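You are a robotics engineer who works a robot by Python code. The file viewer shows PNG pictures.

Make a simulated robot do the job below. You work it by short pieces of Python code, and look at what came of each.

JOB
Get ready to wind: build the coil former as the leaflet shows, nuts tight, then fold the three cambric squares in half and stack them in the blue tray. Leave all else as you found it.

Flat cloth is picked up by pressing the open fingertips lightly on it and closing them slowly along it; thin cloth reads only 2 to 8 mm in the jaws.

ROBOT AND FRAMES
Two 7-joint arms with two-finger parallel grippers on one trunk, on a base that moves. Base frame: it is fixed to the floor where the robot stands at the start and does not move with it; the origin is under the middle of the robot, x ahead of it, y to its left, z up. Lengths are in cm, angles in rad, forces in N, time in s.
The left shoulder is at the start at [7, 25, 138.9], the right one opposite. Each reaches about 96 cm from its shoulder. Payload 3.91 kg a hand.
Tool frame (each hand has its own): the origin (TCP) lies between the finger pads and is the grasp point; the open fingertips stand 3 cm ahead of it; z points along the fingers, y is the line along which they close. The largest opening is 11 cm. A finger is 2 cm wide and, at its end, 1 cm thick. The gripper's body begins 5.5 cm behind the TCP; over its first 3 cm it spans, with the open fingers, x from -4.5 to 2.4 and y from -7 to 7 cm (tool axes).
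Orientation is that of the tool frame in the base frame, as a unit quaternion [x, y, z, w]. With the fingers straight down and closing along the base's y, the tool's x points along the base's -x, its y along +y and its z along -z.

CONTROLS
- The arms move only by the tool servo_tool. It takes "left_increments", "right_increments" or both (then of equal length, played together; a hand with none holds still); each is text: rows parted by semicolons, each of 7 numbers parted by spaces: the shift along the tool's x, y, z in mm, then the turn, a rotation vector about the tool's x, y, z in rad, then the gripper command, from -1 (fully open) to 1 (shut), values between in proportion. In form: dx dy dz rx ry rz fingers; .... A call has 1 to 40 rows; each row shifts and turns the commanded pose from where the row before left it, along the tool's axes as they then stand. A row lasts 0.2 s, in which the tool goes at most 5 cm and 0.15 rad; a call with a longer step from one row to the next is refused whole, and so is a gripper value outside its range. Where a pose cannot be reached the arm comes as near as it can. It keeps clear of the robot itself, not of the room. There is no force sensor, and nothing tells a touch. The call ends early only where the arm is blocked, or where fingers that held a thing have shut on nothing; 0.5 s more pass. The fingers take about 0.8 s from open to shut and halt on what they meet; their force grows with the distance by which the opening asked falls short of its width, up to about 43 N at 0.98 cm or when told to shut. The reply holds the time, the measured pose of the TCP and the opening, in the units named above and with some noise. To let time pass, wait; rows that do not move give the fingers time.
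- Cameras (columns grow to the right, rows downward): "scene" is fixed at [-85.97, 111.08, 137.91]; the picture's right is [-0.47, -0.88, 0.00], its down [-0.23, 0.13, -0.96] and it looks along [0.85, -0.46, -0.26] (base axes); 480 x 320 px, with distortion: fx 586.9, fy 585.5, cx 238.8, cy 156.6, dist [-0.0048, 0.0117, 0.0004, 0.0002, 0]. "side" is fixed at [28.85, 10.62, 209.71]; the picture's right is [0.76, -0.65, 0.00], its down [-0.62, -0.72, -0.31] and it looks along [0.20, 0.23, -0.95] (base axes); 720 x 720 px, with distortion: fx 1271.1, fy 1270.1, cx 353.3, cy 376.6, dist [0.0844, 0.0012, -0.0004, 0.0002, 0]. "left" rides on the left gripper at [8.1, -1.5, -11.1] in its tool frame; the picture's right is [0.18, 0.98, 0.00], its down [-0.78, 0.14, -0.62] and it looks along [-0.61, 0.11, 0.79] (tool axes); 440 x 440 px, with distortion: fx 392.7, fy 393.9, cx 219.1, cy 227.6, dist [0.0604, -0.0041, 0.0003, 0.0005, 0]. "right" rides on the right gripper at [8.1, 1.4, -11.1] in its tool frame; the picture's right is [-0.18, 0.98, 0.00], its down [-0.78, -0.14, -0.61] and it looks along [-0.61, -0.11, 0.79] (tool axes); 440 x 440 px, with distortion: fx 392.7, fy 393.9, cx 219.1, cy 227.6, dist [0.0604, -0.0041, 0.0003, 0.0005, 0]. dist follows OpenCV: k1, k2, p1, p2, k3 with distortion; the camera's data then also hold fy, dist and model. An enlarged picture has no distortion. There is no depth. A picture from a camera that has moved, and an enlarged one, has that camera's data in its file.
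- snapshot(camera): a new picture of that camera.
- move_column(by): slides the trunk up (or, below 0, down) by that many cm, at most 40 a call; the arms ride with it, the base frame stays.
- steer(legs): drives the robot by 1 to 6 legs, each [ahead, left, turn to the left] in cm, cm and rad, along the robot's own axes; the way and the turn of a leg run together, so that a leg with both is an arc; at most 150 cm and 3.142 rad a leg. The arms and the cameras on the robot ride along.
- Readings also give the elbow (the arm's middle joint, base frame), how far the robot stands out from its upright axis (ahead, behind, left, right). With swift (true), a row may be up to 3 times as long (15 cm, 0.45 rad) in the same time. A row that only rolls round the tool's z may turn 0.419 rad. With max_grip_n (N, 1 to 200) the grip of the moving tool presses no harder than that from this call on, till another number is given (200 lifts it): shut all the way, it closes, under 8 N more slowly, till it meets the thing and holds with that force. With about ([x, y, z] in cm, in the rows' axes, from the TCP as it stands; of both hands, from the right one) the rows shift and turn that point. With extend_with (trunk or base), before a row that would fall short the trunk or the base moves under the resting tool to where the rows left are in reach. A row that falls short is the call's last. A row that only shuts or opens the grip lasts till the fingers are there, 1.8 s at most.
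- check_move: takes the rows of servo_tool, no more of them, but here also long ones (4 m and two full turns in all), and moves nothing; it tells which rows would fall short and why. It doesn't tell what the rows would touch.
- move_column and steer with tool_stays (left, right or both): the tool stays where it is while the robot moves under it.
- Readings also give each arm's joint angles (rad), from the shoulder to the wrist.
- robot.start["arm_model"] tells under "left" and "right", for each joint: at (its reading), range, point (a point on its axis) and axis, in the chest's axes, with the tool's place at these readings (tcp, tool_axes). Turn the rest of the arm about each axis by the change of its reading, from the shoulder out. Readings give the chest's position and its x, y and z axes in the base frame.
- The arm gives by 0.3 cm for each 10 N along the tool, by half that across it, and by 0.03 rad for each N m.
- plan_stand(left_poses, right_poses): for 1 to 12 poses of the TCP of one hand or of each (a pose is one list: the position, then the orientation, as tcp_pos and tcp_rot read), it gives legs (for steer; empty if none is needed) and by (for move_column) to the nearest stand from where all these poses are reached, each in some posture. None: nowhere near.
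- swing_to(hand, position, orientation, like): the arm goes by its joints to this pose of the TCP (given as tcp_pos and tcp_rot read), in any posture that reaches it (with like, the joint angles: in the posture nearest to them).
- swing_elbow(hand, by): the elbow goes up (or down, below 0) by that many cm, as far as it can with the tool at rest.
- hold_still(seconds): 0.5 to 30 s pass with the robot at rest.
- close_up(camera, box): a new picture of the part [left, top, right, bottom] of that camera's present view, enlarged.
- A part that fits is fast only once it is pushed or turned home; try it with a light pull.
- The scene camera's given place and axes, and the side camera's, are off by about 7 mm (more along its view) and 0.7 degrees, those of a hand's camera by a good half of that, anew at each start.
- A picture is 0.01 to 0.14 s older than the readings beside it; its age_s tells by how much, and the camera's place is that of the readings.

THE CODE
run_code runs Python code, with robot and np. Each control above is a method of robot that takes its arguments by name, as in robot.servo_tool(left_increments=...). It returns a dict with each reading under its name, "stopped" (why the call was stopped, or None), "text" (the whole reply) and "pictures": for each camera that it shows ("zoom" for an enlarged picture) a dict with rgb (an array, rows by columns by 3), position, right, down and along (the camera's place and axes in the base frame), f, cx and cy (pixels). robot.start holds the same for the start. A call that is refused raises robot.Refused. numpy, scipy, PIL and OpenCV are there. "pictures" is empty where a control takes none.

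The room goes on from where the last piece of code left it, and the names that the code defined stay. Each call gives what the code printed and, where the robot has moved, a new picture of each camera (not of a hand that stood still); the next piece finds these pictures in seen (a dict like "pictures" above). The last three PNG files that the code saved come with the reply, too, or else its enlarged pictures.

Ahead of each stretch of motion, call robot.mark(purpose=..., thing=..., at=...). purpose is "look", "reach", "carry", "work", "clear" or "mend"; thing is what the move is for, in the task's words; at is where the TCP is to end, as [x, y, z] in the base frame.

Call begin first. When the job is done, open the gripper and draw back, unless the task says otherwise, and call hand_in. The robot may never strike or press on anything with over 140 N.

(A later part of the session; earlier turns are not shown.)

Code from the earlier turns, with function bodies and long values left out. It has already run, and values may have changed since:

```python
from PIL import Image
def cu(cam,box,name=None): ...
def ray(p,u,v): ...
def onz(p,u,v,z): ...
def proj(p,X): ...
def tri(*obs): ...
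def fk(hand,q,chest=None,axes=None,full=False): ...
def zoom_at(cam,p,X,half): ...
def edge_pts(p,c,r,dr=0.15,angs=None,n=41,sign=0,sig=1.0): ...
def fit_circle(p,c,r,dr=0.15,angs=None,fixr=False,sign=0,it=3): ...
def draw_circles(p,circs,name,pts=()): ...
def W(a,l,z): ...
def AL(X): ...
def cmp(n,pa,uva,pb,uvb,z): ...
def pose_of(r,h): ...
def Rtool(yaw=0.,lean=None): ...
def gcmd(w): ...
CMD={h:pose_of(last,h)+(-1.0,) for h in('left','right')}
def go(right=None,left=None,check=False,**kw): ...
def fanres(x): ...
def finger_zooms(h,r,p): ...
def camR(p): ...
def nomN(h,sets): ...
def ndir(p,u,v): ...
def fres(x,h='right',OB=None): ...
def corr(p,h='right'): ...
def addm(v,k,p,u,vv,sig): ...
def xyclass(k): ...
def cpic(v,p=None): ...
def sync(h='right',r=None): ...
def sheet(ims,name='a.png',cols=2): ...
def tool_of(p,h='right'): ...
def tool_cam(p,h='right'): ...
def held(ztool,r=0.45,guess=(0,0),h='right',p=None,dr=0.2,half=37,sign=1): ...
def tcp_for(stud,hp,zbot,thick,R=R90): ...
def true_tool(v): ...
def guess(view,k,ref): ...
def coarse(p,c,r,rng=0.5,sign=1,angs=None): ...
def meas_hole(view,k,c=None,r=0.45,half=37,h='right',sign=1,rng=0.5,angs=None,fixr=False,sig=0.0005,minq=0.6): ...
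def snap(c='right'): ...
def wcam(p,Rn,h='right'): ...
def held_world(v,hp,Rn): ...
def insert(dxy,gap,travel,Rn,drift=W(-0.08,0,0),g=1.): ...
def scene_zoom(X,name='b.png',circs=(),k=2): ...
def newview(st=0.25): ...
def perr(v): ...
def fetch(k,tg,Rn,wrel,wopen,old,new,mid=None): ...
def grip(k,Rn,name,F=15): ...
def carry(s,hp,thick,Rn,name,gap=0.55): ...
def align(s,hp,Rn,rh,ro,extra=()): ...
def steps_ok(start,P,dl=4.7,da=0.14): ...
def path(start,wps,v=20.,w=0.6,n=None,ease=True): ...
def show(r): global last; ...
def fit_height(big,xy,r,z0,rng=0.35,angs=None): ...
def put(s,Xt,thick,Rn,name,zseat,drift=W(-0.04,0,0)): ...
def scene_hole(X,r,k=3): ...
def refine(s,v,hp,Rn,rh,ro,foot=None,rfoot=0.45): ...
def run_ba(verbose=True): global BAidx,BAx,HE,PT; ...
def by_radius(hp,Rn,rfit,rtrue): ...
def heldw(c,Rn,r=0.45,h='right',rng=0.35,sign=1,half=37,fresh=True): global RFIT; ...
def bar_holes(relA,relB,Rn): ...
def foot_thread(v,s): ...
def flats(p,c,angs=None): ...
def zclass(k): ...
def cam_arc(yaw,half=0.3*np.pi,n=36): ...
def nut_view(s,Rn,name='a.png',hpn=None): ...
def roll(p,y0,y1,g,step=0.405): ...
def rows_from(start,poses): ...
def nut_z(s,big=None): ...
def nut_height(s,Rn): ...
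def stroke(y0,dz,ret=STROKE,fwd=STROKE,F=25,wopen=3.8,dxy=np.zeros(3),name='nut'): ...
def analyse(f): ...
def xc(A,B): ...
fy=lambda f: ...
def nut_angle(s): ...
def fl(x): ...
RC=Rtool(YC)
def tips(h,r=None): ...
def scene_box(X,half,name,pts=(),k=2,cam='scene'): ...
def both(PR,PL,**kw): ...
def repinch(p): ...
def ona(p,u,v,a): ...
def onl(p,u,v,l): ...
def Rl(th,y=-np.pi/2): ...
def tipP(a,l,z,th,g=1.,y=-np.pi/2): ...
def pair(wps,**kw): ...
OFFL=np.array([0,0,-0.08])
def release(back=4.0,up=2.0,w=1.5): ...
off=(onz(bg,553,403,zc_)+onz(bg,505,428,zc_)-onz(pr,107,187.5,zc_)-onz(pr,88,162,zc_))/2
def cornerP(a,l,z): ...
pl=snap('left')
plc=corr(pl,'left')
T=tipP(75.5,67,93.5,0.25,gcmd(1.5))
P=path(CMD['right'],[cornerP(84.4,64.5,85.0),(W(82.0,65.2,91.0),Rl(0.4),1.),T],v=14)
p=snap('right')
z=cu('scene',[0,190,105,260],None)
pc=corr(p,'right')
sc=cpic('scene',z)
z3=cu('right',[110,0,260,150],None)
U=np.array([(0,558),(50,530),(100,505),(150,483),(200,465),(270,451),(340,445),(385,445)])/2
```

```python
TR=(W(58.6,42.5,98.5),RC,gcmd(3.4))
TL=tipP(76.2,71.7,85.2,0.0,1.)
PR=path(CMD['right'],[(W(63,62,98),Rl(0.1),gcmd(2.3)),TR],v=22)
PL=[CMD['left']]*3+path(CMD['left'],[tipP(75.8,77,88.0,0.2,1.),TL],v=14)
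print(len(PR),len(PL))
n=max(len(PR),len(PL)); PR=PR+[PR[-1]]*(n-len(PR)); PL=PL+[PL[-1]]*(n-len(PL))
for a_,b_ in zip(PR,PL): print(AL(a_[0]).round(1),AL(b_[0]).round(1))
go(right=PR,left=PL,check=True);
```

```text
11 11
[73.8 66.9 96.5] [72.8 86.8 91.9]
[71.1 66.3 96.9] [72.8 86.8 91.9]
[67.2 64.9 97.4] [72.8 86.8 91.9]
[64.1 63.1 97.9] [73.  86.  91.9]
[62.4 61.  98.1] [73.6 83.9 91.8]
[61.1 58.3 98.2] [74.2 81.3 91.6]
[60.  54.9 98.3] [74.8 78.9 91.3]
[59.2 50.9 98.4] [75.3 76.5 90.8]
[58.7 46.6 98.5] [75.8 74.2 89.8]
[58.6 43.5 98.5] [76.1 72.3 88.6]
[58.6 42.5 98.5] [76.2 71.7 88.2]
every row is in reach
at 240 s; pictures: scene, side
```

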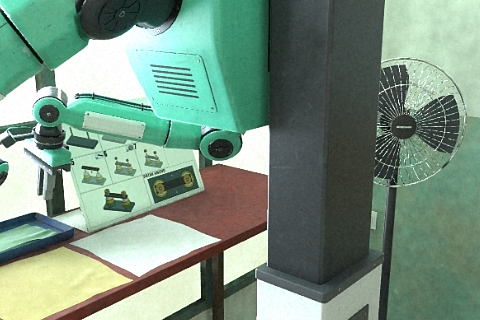

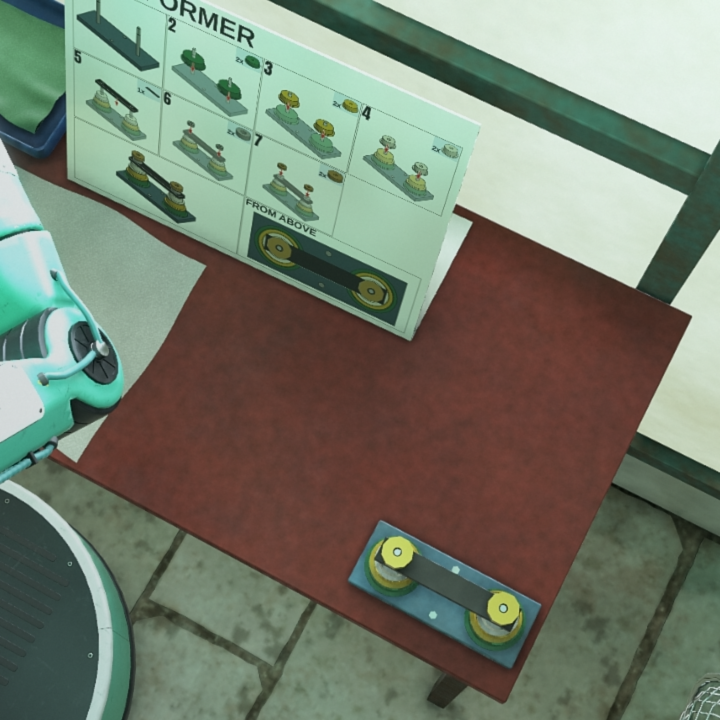

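```python
robot.mark(purpose='mend',thing='green cambric square: smooth the fold',at=list(map(float,TL[0])))
r=go(right=PR,left=PL)
pl=snap('left'); Image.fromarray(pl['rgb']).resize((880,880),Image.LANCZOS).save('l.png')
z=cu('scene',[0,190,105,260],None)
Image.fromarray(z['rgb']).resize((z['rgb'].shape[1]*2,z['rgb'].shape[0]*2),Image.LANCZOS).save('sc.png')
```

```text
t 243.4 stopped None
  left AL [76.1   72.055 88.15 ] grip 0.0 q [0.834, 0.346, -1.246, 1.321, 0.894, -1.433, -0.658] elbow [ 52. 100. 114.]
  right AL [58.404 42.763 98.5  ] grip 3.25 q [0.297, 0.618, -0.67, 2.128, 0.696, -1.88, 2.47] elbow [ 34.  16. 108.]
right err AL [-0.196  0.263  0.   ] rot [ 0.002 -0.011  0.003]
left err AL [-0.1    0.355 -0.05 ] rot [ 0.003 -0.001  0.   ]
at 243 s; pictures: scene, right, left, side, l.png, sc.png
```

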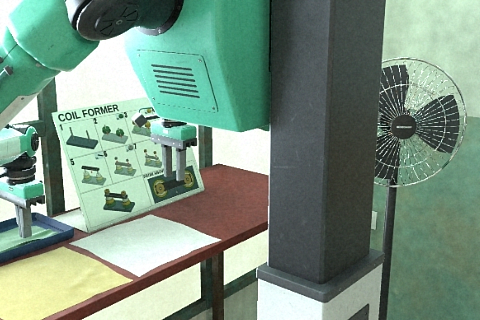

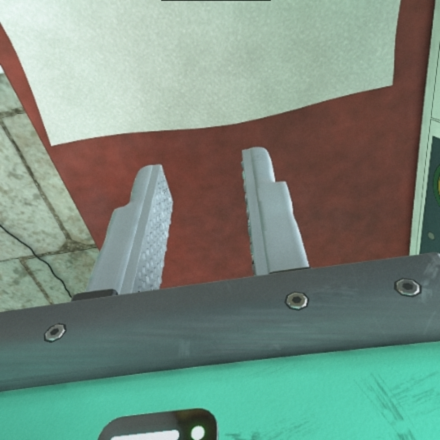

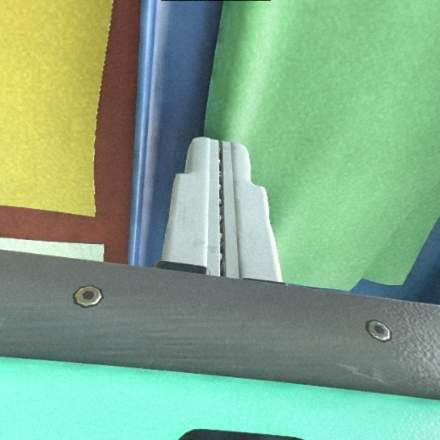

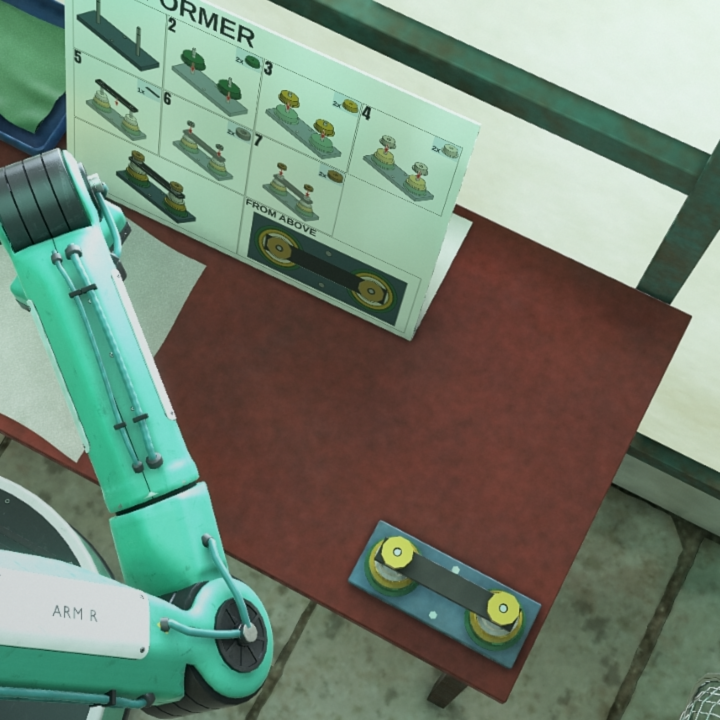

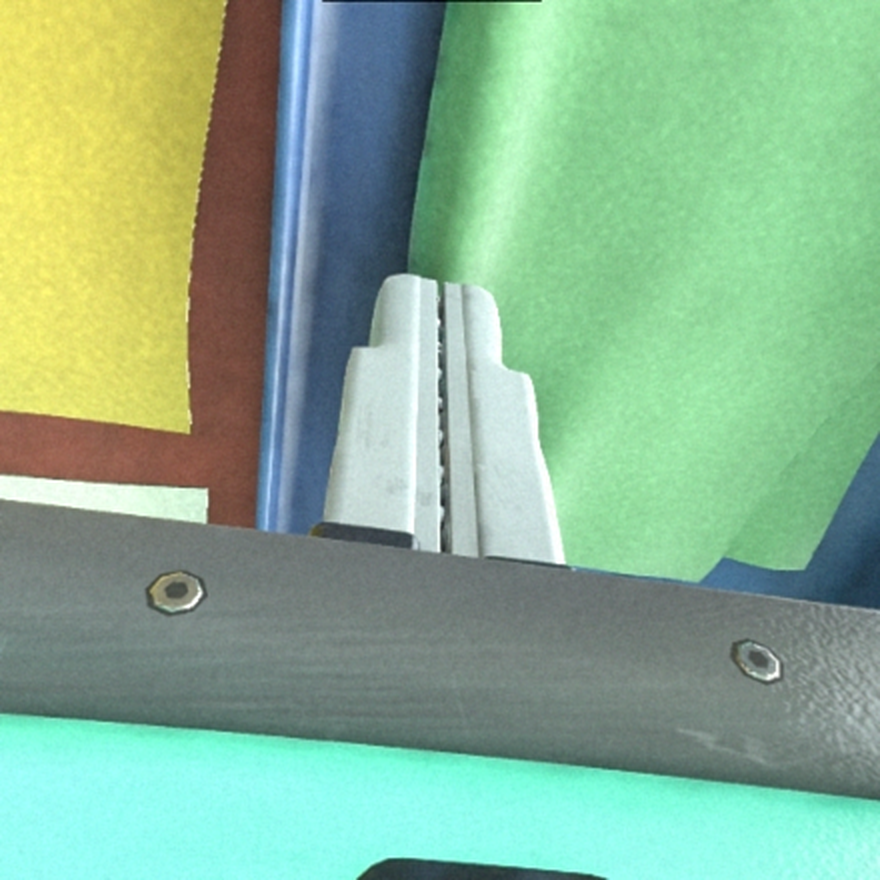

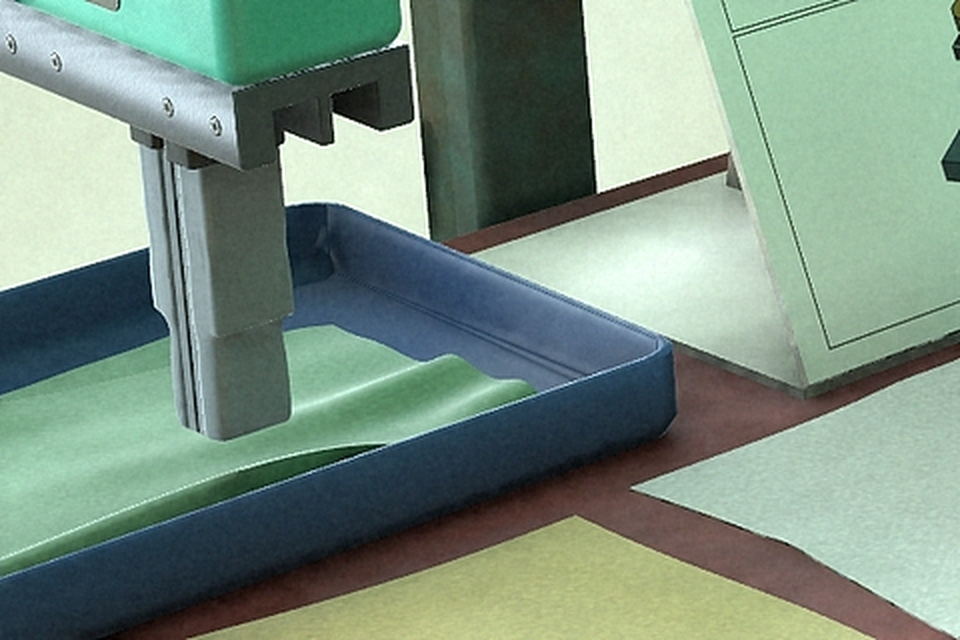

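```python
robot.mark(purpose='mend',thing='green cambric square: smooth the fold',at=list(map(float,tipP(77.0,71.5,82.85,0)[0])))
P=[tipP(a,71.5,zz,0.,1.) for a,zz in ((76.25,84.6),(76.4,84.1),(76.7,83.65),(76.95,83.2),(77.05,82.9))]
r=go(left=P)
pl=snap('left'); Image.fromarray(pl['rgb']).resize((880,880),Image.LANCZOS).save('l.png')
z=cu('scene',[0,190,105,260],None)
Image.fromarray(z['rgb']).resize((z['rgb'].shape[1]*2,z['rgb'].shape[0]*2),Image.LANCZOS).save('sc.png')
```

```text
t 244.8 stopped None
  left AL [76.977 71.934 85.87 ] grip 0.0 q [0.826, 0.311, -1.25, 1.23, 0.883, -1.386, -0.698] elbow [ 52.  99. 113.]
  right AL [58.443 42.78  98.52 ] grip 3.25 q [0.298, 0.616, -0.672, 2.126, 0.696, -1.881, 2.47] elbow [ 34.  16. 107.]
left err AL [-0.073  0.434 -0.03 ] rot [ 0.003 -0.001  0.   ]
at 245 s; pictures: scene, left, side, l.png, sc.png
```

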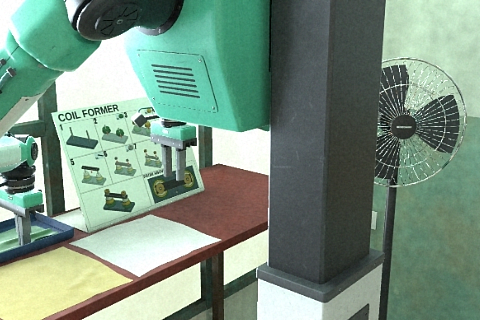

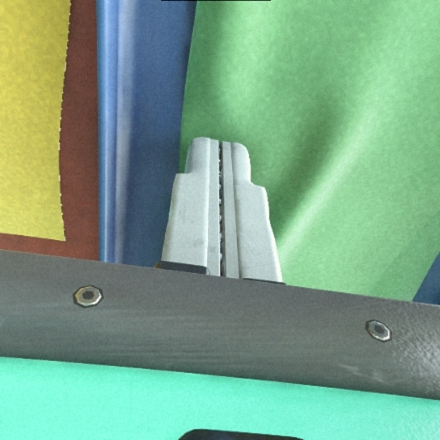

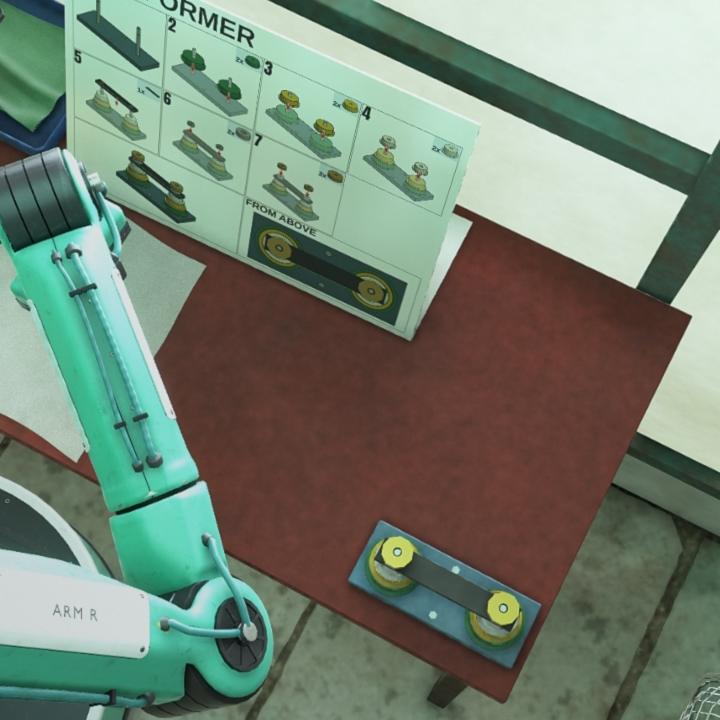

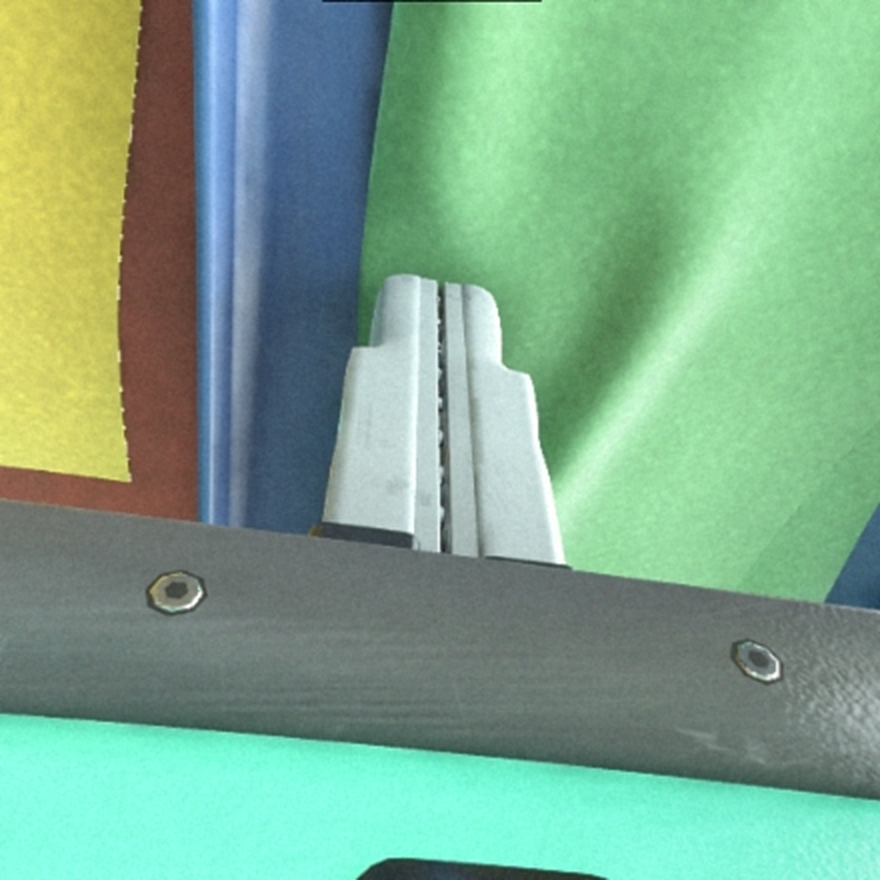

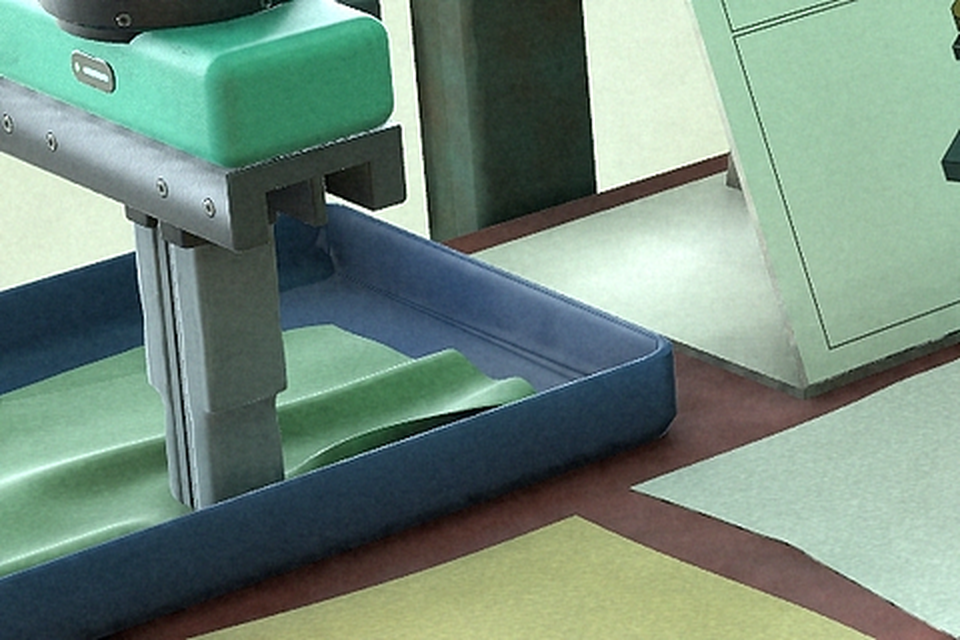

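```python
zs=cu('side',[0,40,110,150],None); sd=cpic('side',zs)
Image.fromarray(np.clip(zs['rgb']*1.5,0,255).astype(np.uint8)).resize((zs['rgb'].shape[1],zs['rgb'].shape[0]),Image.LANCZOS).save('s.png')
z2=cu('scene',[22,222,67,252],None); sc2=cpic('scene',z2)
Image.fromarray(np.clip(z2['rgb']*1.3,0,255).astype(np.uint8)).resize((960,640),Image.LANCZOS).save('sc.png')
print(zs['rgb'].shape,z2['rgb'].shape)
```

```text
(720, 720, 3) (320, 480, 3)
at 245 s; pictures: s.png, sc.png
```

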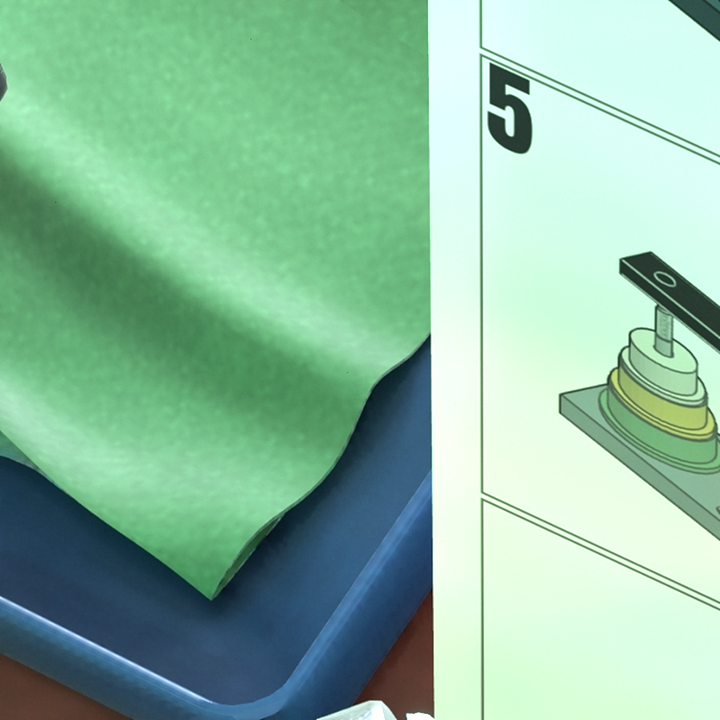

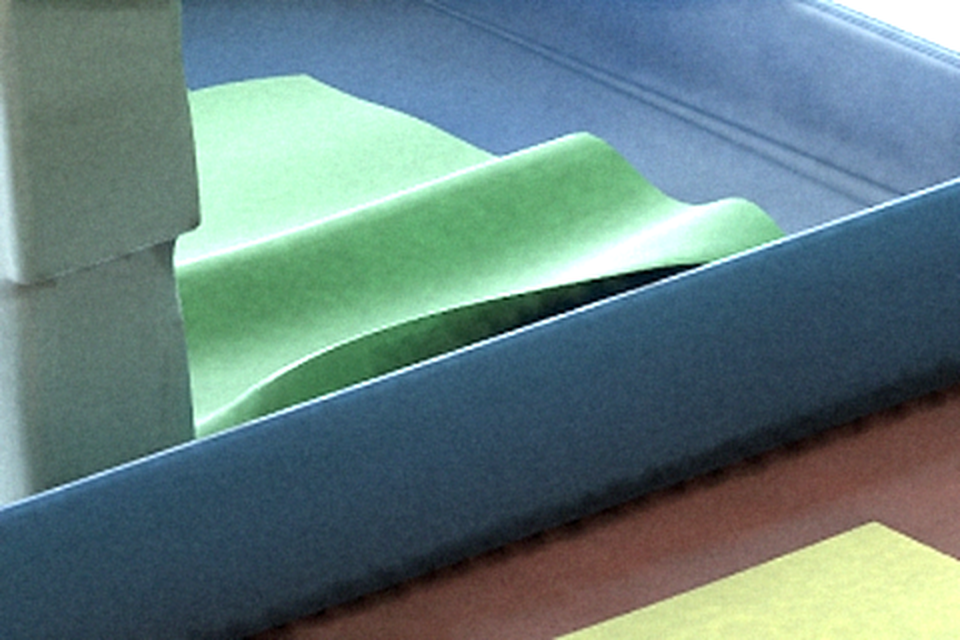

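```python
U=np.array([(195,432),(250,392),(300,362),(350,340),(400,322),(450,307),(500,295),(600,276),(700,263),(780,262)])/2
for uv in ((0,425),(25,458),(50,480),(100,517),(150,552),(212,598)):
    o,d=ray(sd,uv[0],uv[1]); best=None
    for zz in np.arange(82.7,85,0.02):
        X=o+d*(zz-o[2])/d[2]; q=np.array(proj(sc2,X)).ravel()[:2]
        e=abs(q[1]-np.interp(q[0],U[:,0],U[:,1]))
        if best is None or e<best[0]: best=(round(e,1),AL(X).round(2),(q*2).round())
    print(uv,best)
for uv in ((0,457),(25,466),(45,478)): print('line9',AL(onz(sd,uv[0],uv[1],82.75)))
print('edge',[AL(onz(sd,u,v,83.)).round(2) for u,v in ((280,518),(325,480),(372,385),(430,335))])
```

```text
(0, 425) (np.float64(0.1), array([76.46, 68.63, 83.84]), array([372., 332.]))
(25, 458) (np.float64(0.2), array([76.07, 67.82, 84.  ]), array([458., 305.]))
(50, 480) (np.float64(0.3), array([75.91, 67.22, 84.  ]), array([515., 292.]))
(100, 517) (np.float64(0.3), array([75.75, 66.15, 83.9 ]), array([611., 274.]))
(150, 552) (np.float64(0.3), array([75.66, 65.14, 83.72]), array([698., 264.]))
(212, 598) (np.float64(0.0), array([75.53, 63.92, 83.38]), array([803., 262.]))
line9 [76.34  68.889 82.75 ]
line9 [76.394 68.418 82.75 ]
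line9 [76.36  67.991 82.75 ]
edge [array([77.5 , 63.92, 83.  ]), array([78.48, 63.63, 83.  ]), array([80.41, 63.91, 83.  ]), array([81.7 , 63.55, 83.  ])]
at 245 s; pictures: none, as the robot has not moved
```

```python
robot.mark(purpose='mend',thing='green cambric square: smooth the fold',at=list(map(float,tipP(76.0,68.2,84.5,0)[0])))
P=[tipP(a,l,zz,0.,1.) for a,l,zz in ((77.0,71.4,83.9),(76.7,70.6,84.6),(76.2,69.1,84.7),(76.0,68.2,84.55))]
r=go(left=P)
def look_fold():
    global zs,sd,z2,sc2,pl
    zs=cu('side',[0,40,110,150],None); sd=cpic('side',zs)
    Image.fromarray(np.clip(zs['rgb']*1.5,0,255).astype(np.uint8)).save('s.png')
    z2=cu('scene',[15,215,75,255],None); sc2=cpic('scene',z2)
    Image.fromarray(np.clip(z2['rgb']*1.3,0,255).astype(np.uint8)).resize((960,640),Image.LANCZOS).save('sc.png')
    pl=snap('left'); Image.fromarray(pl['rgb']).resize((880,880),Image.LANCZOS).save('l.png')
look_fold()
```

```text
t 246.1 stopped None
  left AL [75.997 68.536 87.54 ] grip 0.0 q [0.834, 0.269, -1.253, 1.265, 0.869, -1.433, -0.635] elbow [ 53.  97. 113.]
  right AL [58.448 42.767 98.52 ] grip 3.25 q [0.298, 0.616, -0.672, 2.126, 0.696, -1.881, 2.47] elbow [ 34.  16. 107.]
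left err AL [-0.003  0.336 -0.01 ] rot [ 0.003 -0.001  0.   ]
at 246 s; pictures: scene, left, side, s.png, sc.png, l.png
```

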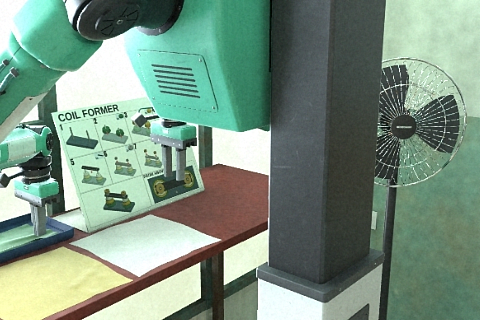

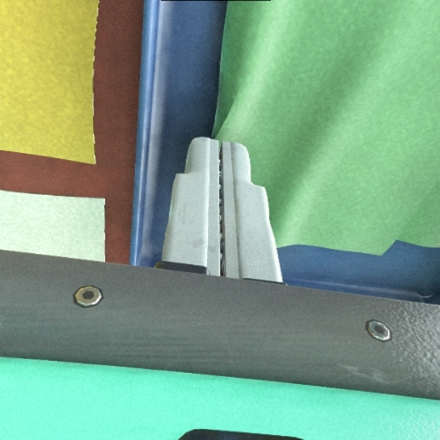

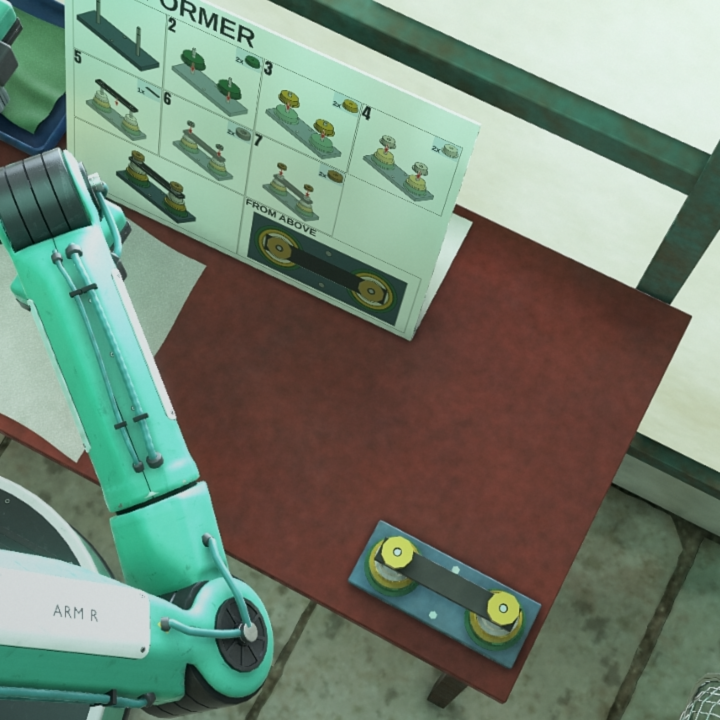

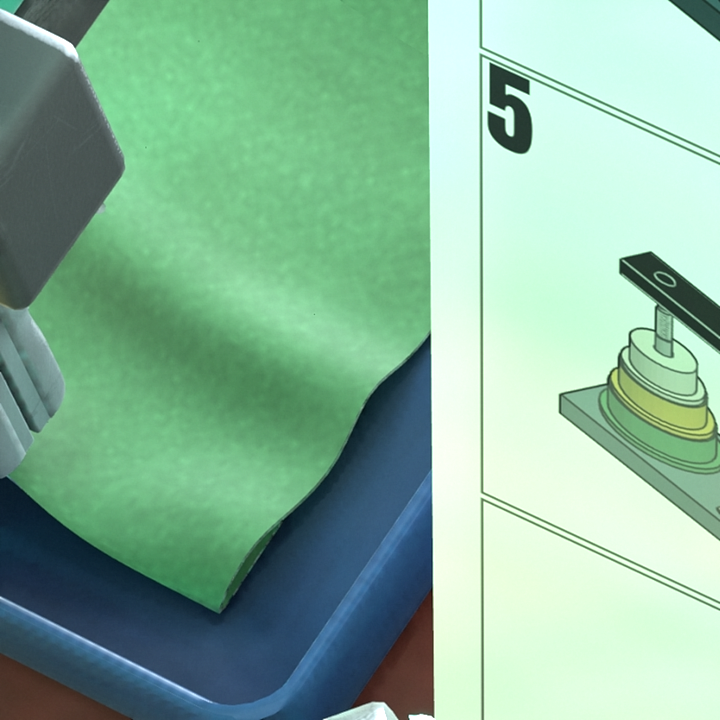

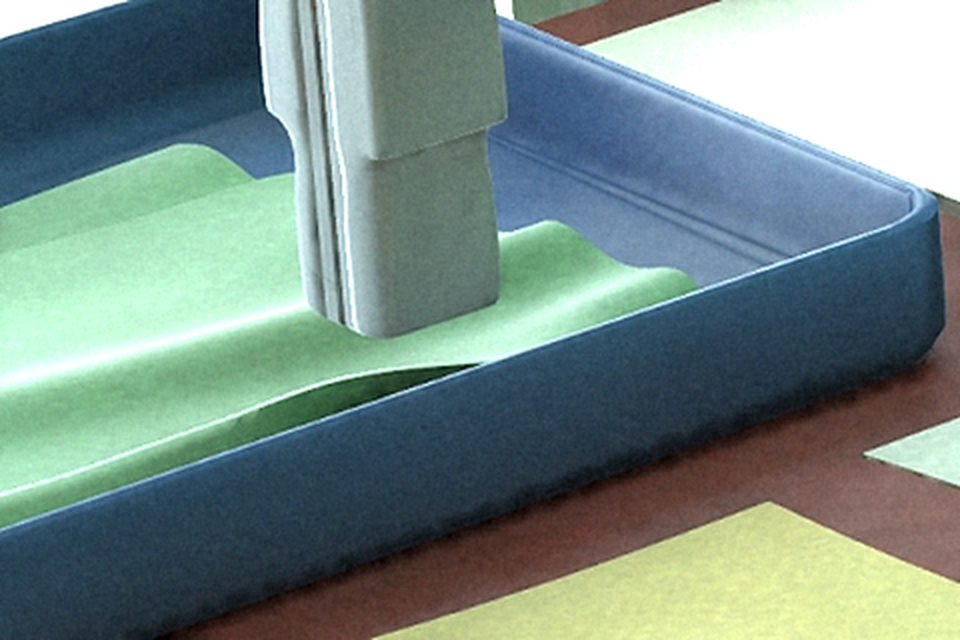

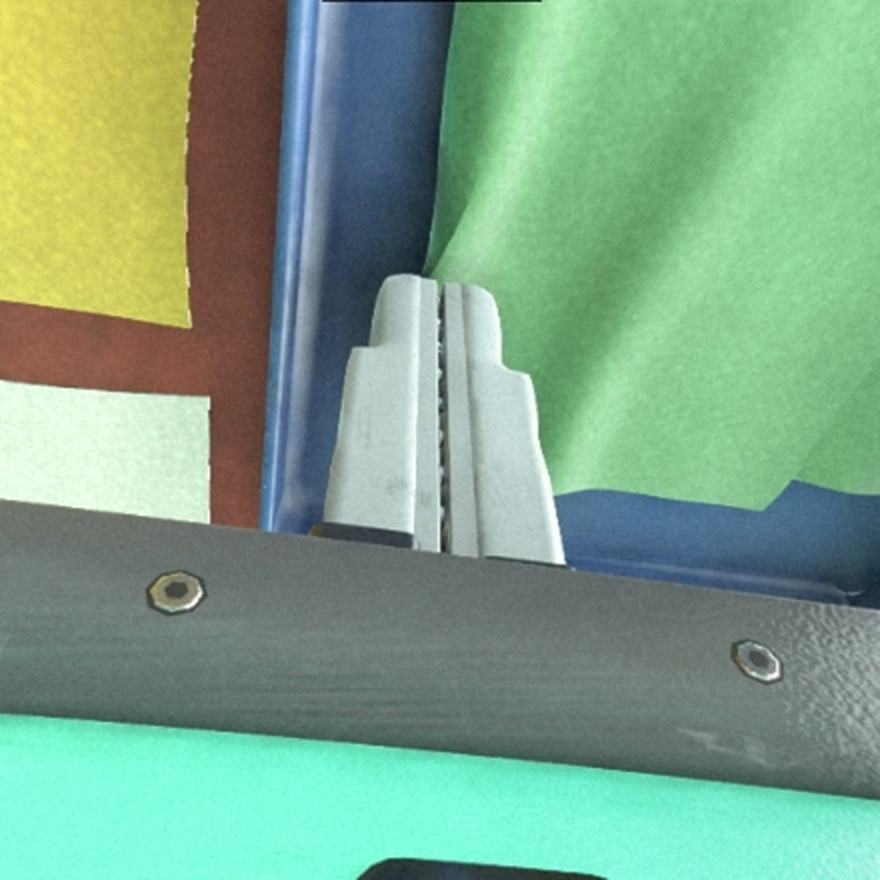

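```python
plc=corr(pl,'left'); OL=W(0.45,-0.15,0)-W(0,0,0)
def tri_curve(pic,uvs,U,o_=np.zeros(3)):
    U=np.array(U)/2
    for uv in uvs:
        o,d=ray(pic,uv[0],uv[1]); best=None
        for zz in np.arange(82.7,85,0.02):
            X=o+d*(zz-o[2])/d[2]; q=np.array(proj(sc2,X+o_)).ravel()[:2]
            e=abs(q[1]-np.interp(q[0],U[:,0],U[:,1]))
            if best is None or e<best[0]: best=(round(float(e),1),AL(X).round(2),(q*2).round())
        print(uv,best)
U=[(0,492),(100,462),(200,428),(260,405),(310,387),(370,373),(420,367),(480,363),(600,360)]
tri_curve(plc,[(213,137),(222,121),(232,103),(245,80)],U,OL)
tri_curve(sd,[(10,482),(50,517),(100,553),(160,587),(220,612)],U)
for uv in ((428,265),(435,220),(440,150),(447,50)): print('line9',AL(onz(plc,uv[0]/2,uv[1]/2,82.75)))
print('finger tip told',[AL(t).round(2) for t in tips('left',r)])
for nm,uv in (('top corner',(763,510)),('crossing',(792,480))): print(nm,AL(onz(plc,uv[0]/2,uv[1]/2,82.8)))
```

```text
(213, 137) (0.1, array([75.74, 69.22, 83.88]), array([374., 372.]))
(222, 121) (0.1, array([75.97, 69.92, 83.86]), array([322., 384.]))
(232, 103) (0.2, array([76.22, 70.64, 83.76]), array([268., 402.]))
(245, 80) (0.3, array([76.54, 71.49, 83.56]), array([203., 427.]))
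(10, 482) (0.1, array([75.64, 67.92, 83.78]), array([467., 364.]))
(50, 517) (0.1, array([75.47, 67.06, 83.58]), array([527., 362.]))
(100, 553) (0.2, array([75.39, 66.09, 83.3 ]), array([591., 361.]))
(160, 587) (0.1, array([75.45, 65.03, 82.94]), array([654., 360.]))
(220, 612) (4.3, array([75.61, 64.  , 82.7 ]), array([710., 351.]))
line9 [75.821 68.908 82.75 ]
line9 [75.796 69.89  82.75 ]
line9 [75.65  71.254 82.75 ]
line9 [75.465 72.95  82.75 ]
finger tip told [array([75.92, 67.54, 84.54]), array([75.92, 69.54, 84.54]), array([76.08, 67.54, 84.54]), array([76.08, 69.54, 84.54])]
top corner [85.683 63.696 82.8  ]
crossing [85.961 64.788 82.8  ]
at 246 s; pictures: none, as the robot has not moved
```

```python
robot.mark(purpose='mend',thing='green cambric square: smooth the fold',at=list(map(float,tipP(77.4,68.1,82.9,0)[0])))
P=[tipP(a,68.15,zz,0.,1.) for a,zz in ((75.5,84.1),(75.55,83.65),(76.0,83.65),(76.5,83.6),(76.95,83.35),(77.3,83.05),(77.4,82.88))]
r=go(left=P)
look_fold()
```

```text
t 248.0 stopped None
  left AL [77.322 68.485 85.86 ] grip 0.0 q [0.834, 0.234, -1.253, 1.169, 0.867, -1.391, -0.682] elbow [ 53.  96. 113.]
  right AL [58.439 42.77  98.52 ] grip 3.25 q [0.298, 0.616, -0.672, 2.126, 0.696, -1.881, 2.47] elbow [ 34.  16. 107.]
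left err AL [-0.078  0.335 -0.02 ] rot [ 0.003 -0.001  0.   ]
at 248 s; pictures: scene, left, side, s.png, sc.png, l.png
```

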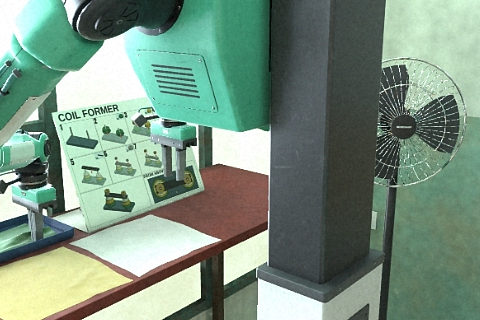

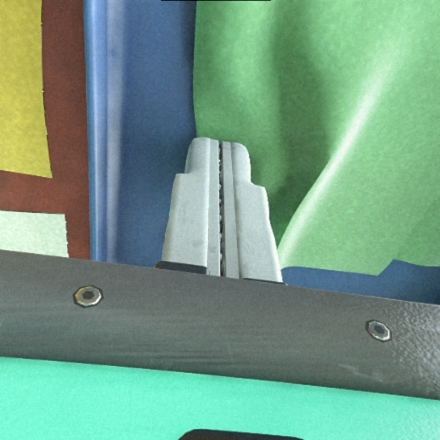

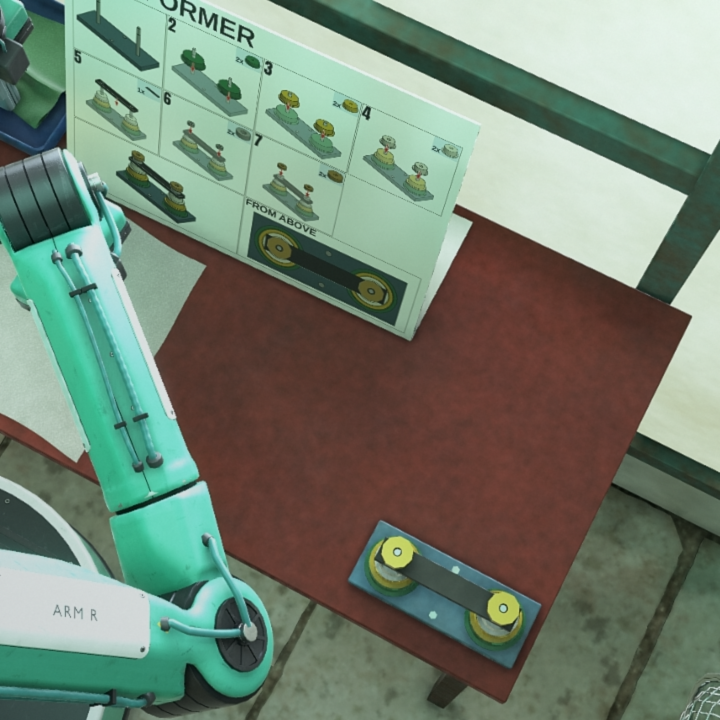

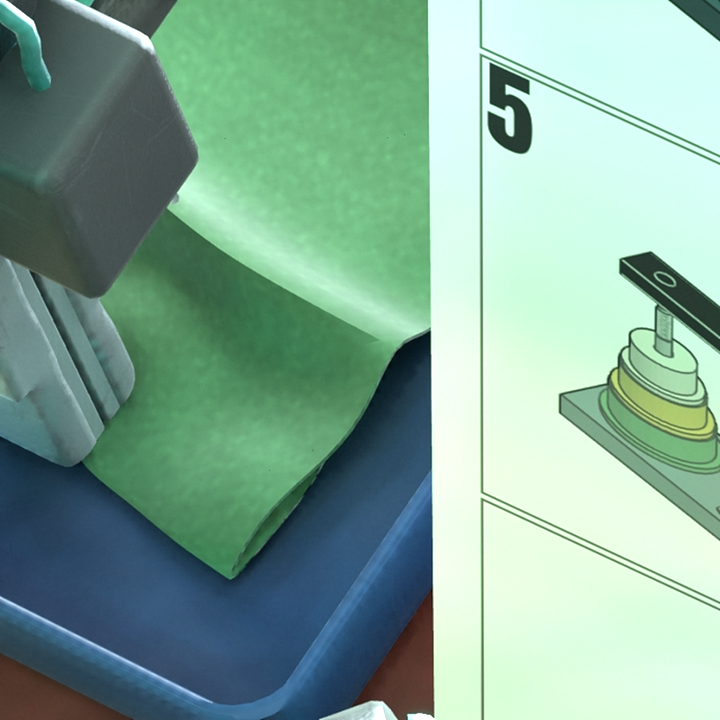

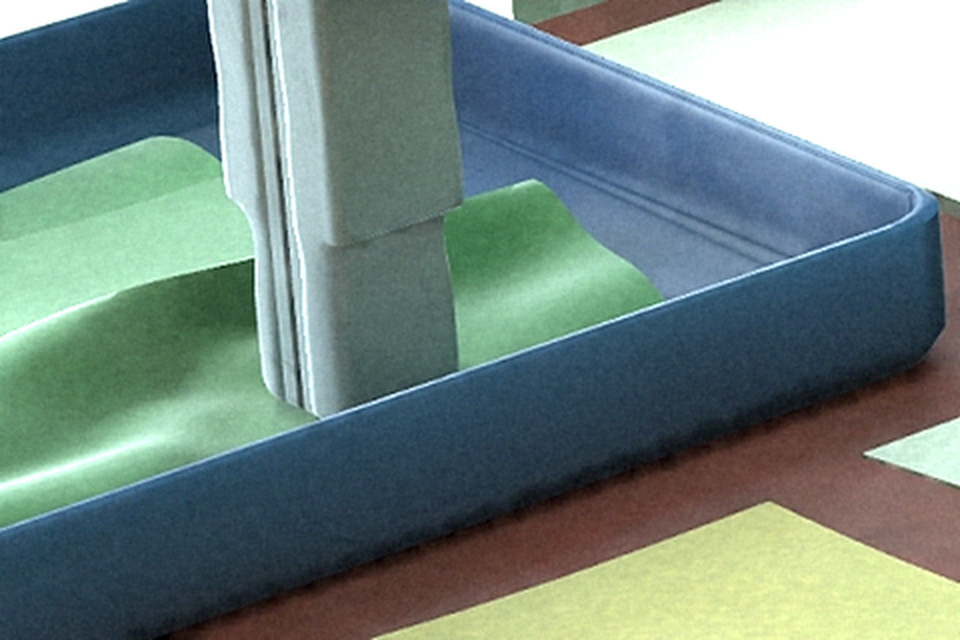

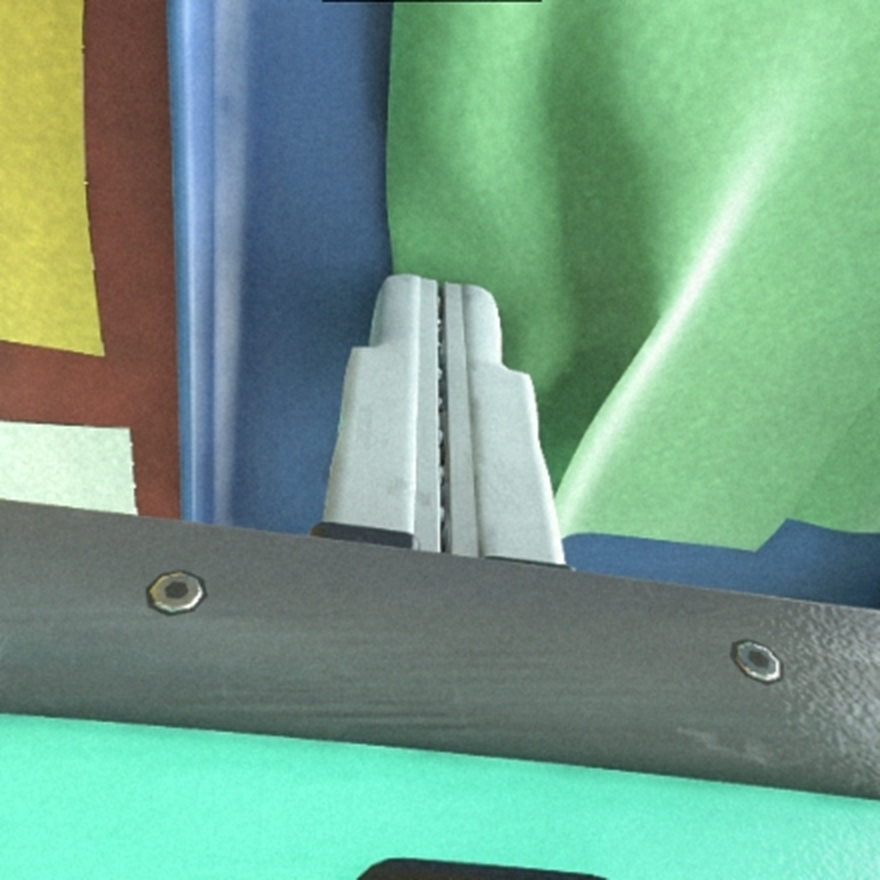

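```python
plc=corr(pl,'left')
for nm,uv,zz in (('top corner',(757,550),82.8),('crossing',(787,520),82.8),('bottom edge',(870,533),82.9),('fold',(388,180),82.8),('fold',(393,10),82.8),('fold',(394,270),82.8)): print(nm,AL(onz(plc,uv[0]/2,uv[1]/2,zz)))
U=[(530,182),(560,200),(585,232),(610,252),(640,272),(662,298),(700,330)]
tri_curve(sd,[(393,348),(375,385),(355,425),(325,460),(280,500),(232,574)],U)
for uv in ((232,578),(160,530),(85,465),(322,468)): print(AL(onz(sd,*uv,82.8)))
```

```text
top corner [86.245 63.737 82.8  ]
crossing [86.514 64.797 82.8  ]
bottom edge [88.506 64.841 82.9  ]
fold [76.076 71.086 82.8  ]
fold [75.799 73.636 82.8  ]
fold [76.42  69.447 82.8  ]
(393, 348) (0.1, array([80.84, 63.53, 83.88]), array([530., 182.]))
(375, 385) (0.0, array([80.14, 63.48, 83.76]), array([560., 200.]))
(355, 425) (0.0, array([79.45, 63.53, 83.44]), array([585., 232.]))
(325, 460) (0.1, array([78.66, 63.65, 83.38]), array([608., 251.]))
(280, 500) (0.2, array([77.63, 63.88, 83.44]), array([634., 269.]))
(232, 574) (0.2, array([76.18, 64.01, 83.1 ]), array([685., 317.]))
[76.222 64.119 82.8  ]
[76.422 65.694 82.8  ]
[76.874 67.499 82.8  ]
[78.729 63.903 82.8  ]
at 248 s; pictures: none, as the robot has not moved
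```

```python
robot.mark(purpose='mend',thing='green cambric square: smooth the fold',at=list(map(float,tipP(76.5,68.0,84.7,0)[0])))
P=[tipP(a,68.15,zz,0.,1.) for a,zz in ((77.3,82.76),(76.9,82.76),(76.5,82.76),(76.5,83.4),(76.5,84.2),(76.5,84.8))]
r=go(left=P)
look_fold()
```

```text
t 249.7 stopped None
  left AL [76.456 68.473 87.73 ] grip 0.0 q [0.846, 0.265, -1.264, 1.25, 0.881, -1.426, -0.641] elbow [ 53.  97. 114.]
  right AL [58.439 42.77  98.52 ] grip 3.25 q [0.297, 0.616, -0.672, 2.124, 0.696, -1.878, 2.47] elbow [ 34.  16. 108.]
left err AL [-0.044  0.323 -0.07 ] rot [0.002 0.001 0.   ]
at 250 s; pictures: scene, left, side, s.png, sc.png, l.png
```

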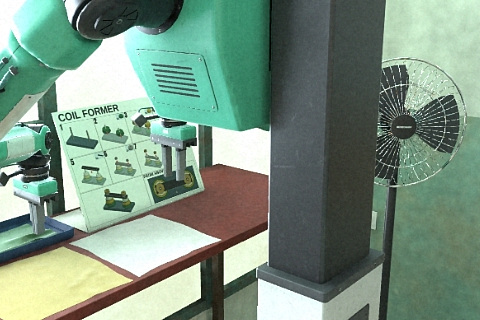

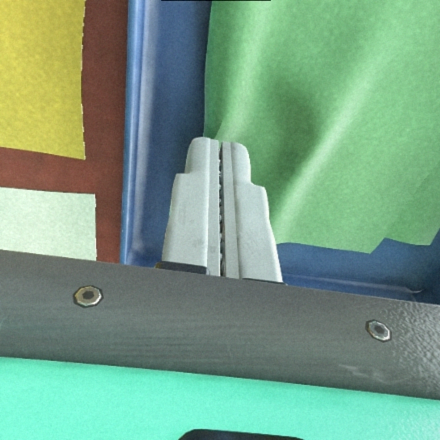

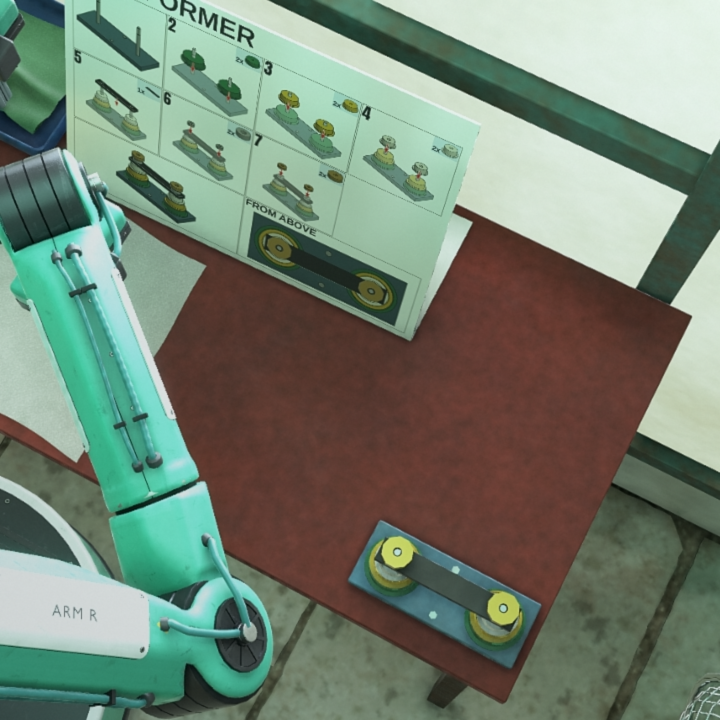

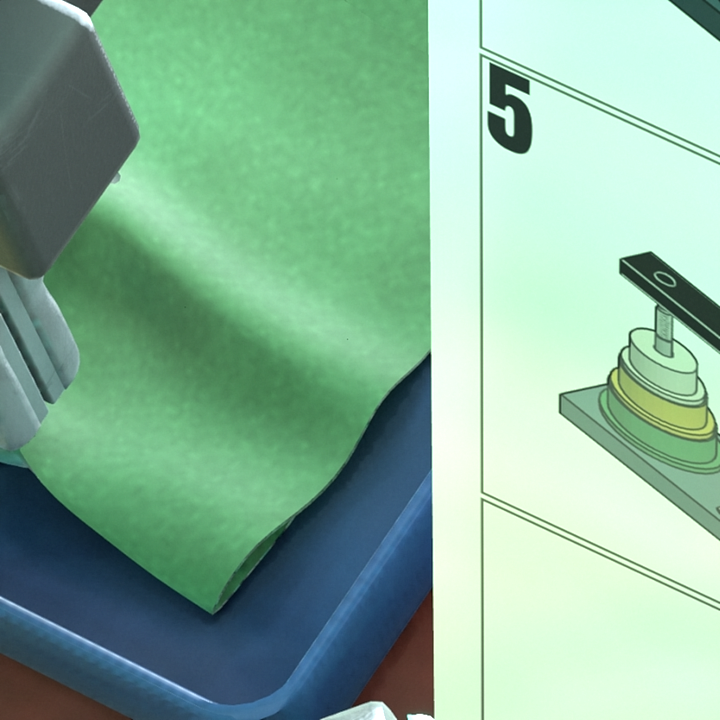

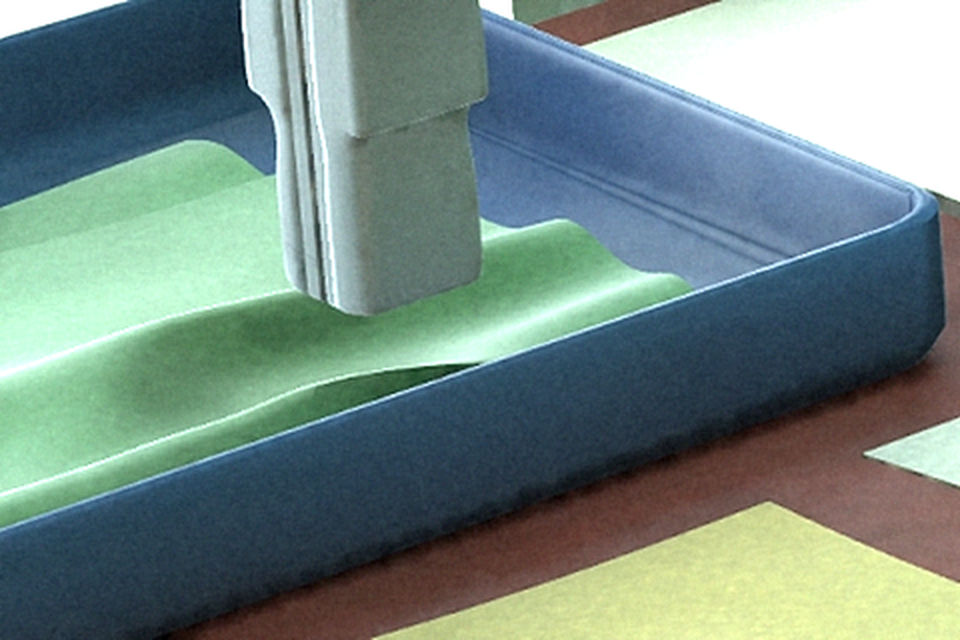

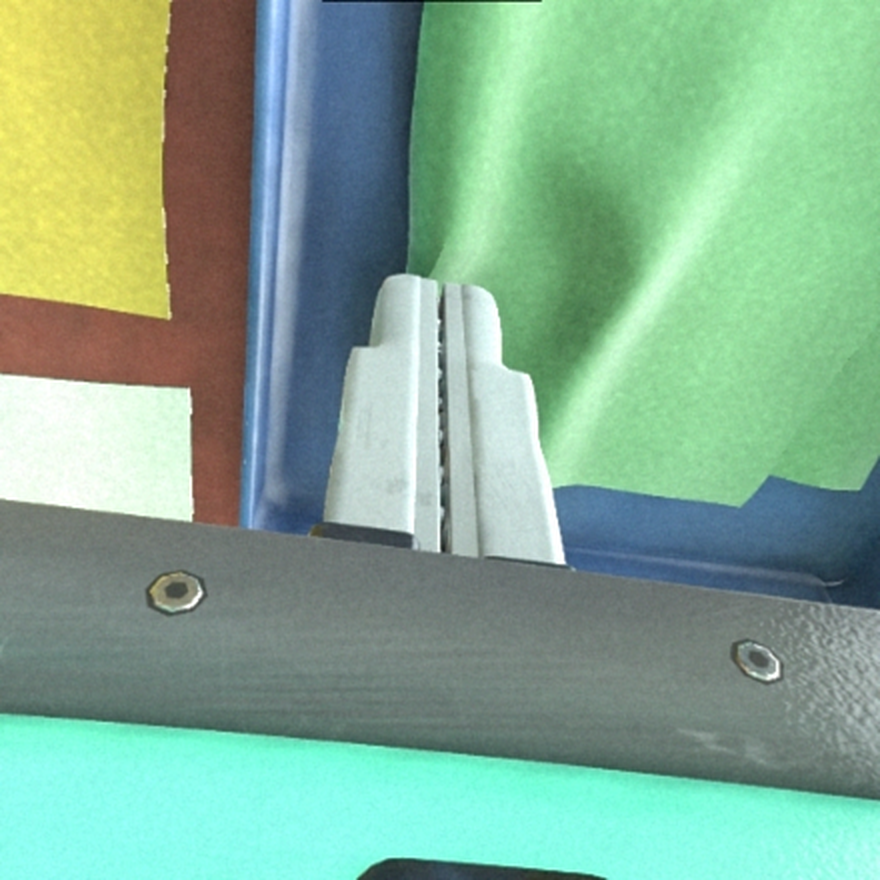

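```python
z3=cu('left',[340,190,440,290],None); zc3=corr(z3,'left')
Image.fromarray(z3['rgb']).resize((880,880),Image.LANCZOS).save('z.png')
plc=corr(pl,'left')
A_=AL(onz(plc,740/2,505/2,82.85)); 
for zz in (82.75,83.0,83.3):
    B_=AL(onz(plc,860/2,490/2,zz)); print(A_,B_,np.linalg.norm(A_-B_))
z2=cu('scene',[15,205,45,225],None); sc2=cpic('scene',z2)
Image.fromarray(np.clip(z2['rgb']*1.3,0,255).astype(np.uint8)).resize((960,640),Image.LANCZOS).save('sc.png')
```

```text
[85.579 63.604 82.85 ] [88.446 64.572 82.75 ] 3.0276889836788117
[85.579 63.604 82.85 ] [88.237 64.751 83.   ] 2.898436747700263
[85.579 63.604 82.85 ] [87.985 64.966 83.3  ] 2.801293825157214
at 250 s; pictures: z.png, sc.png
```

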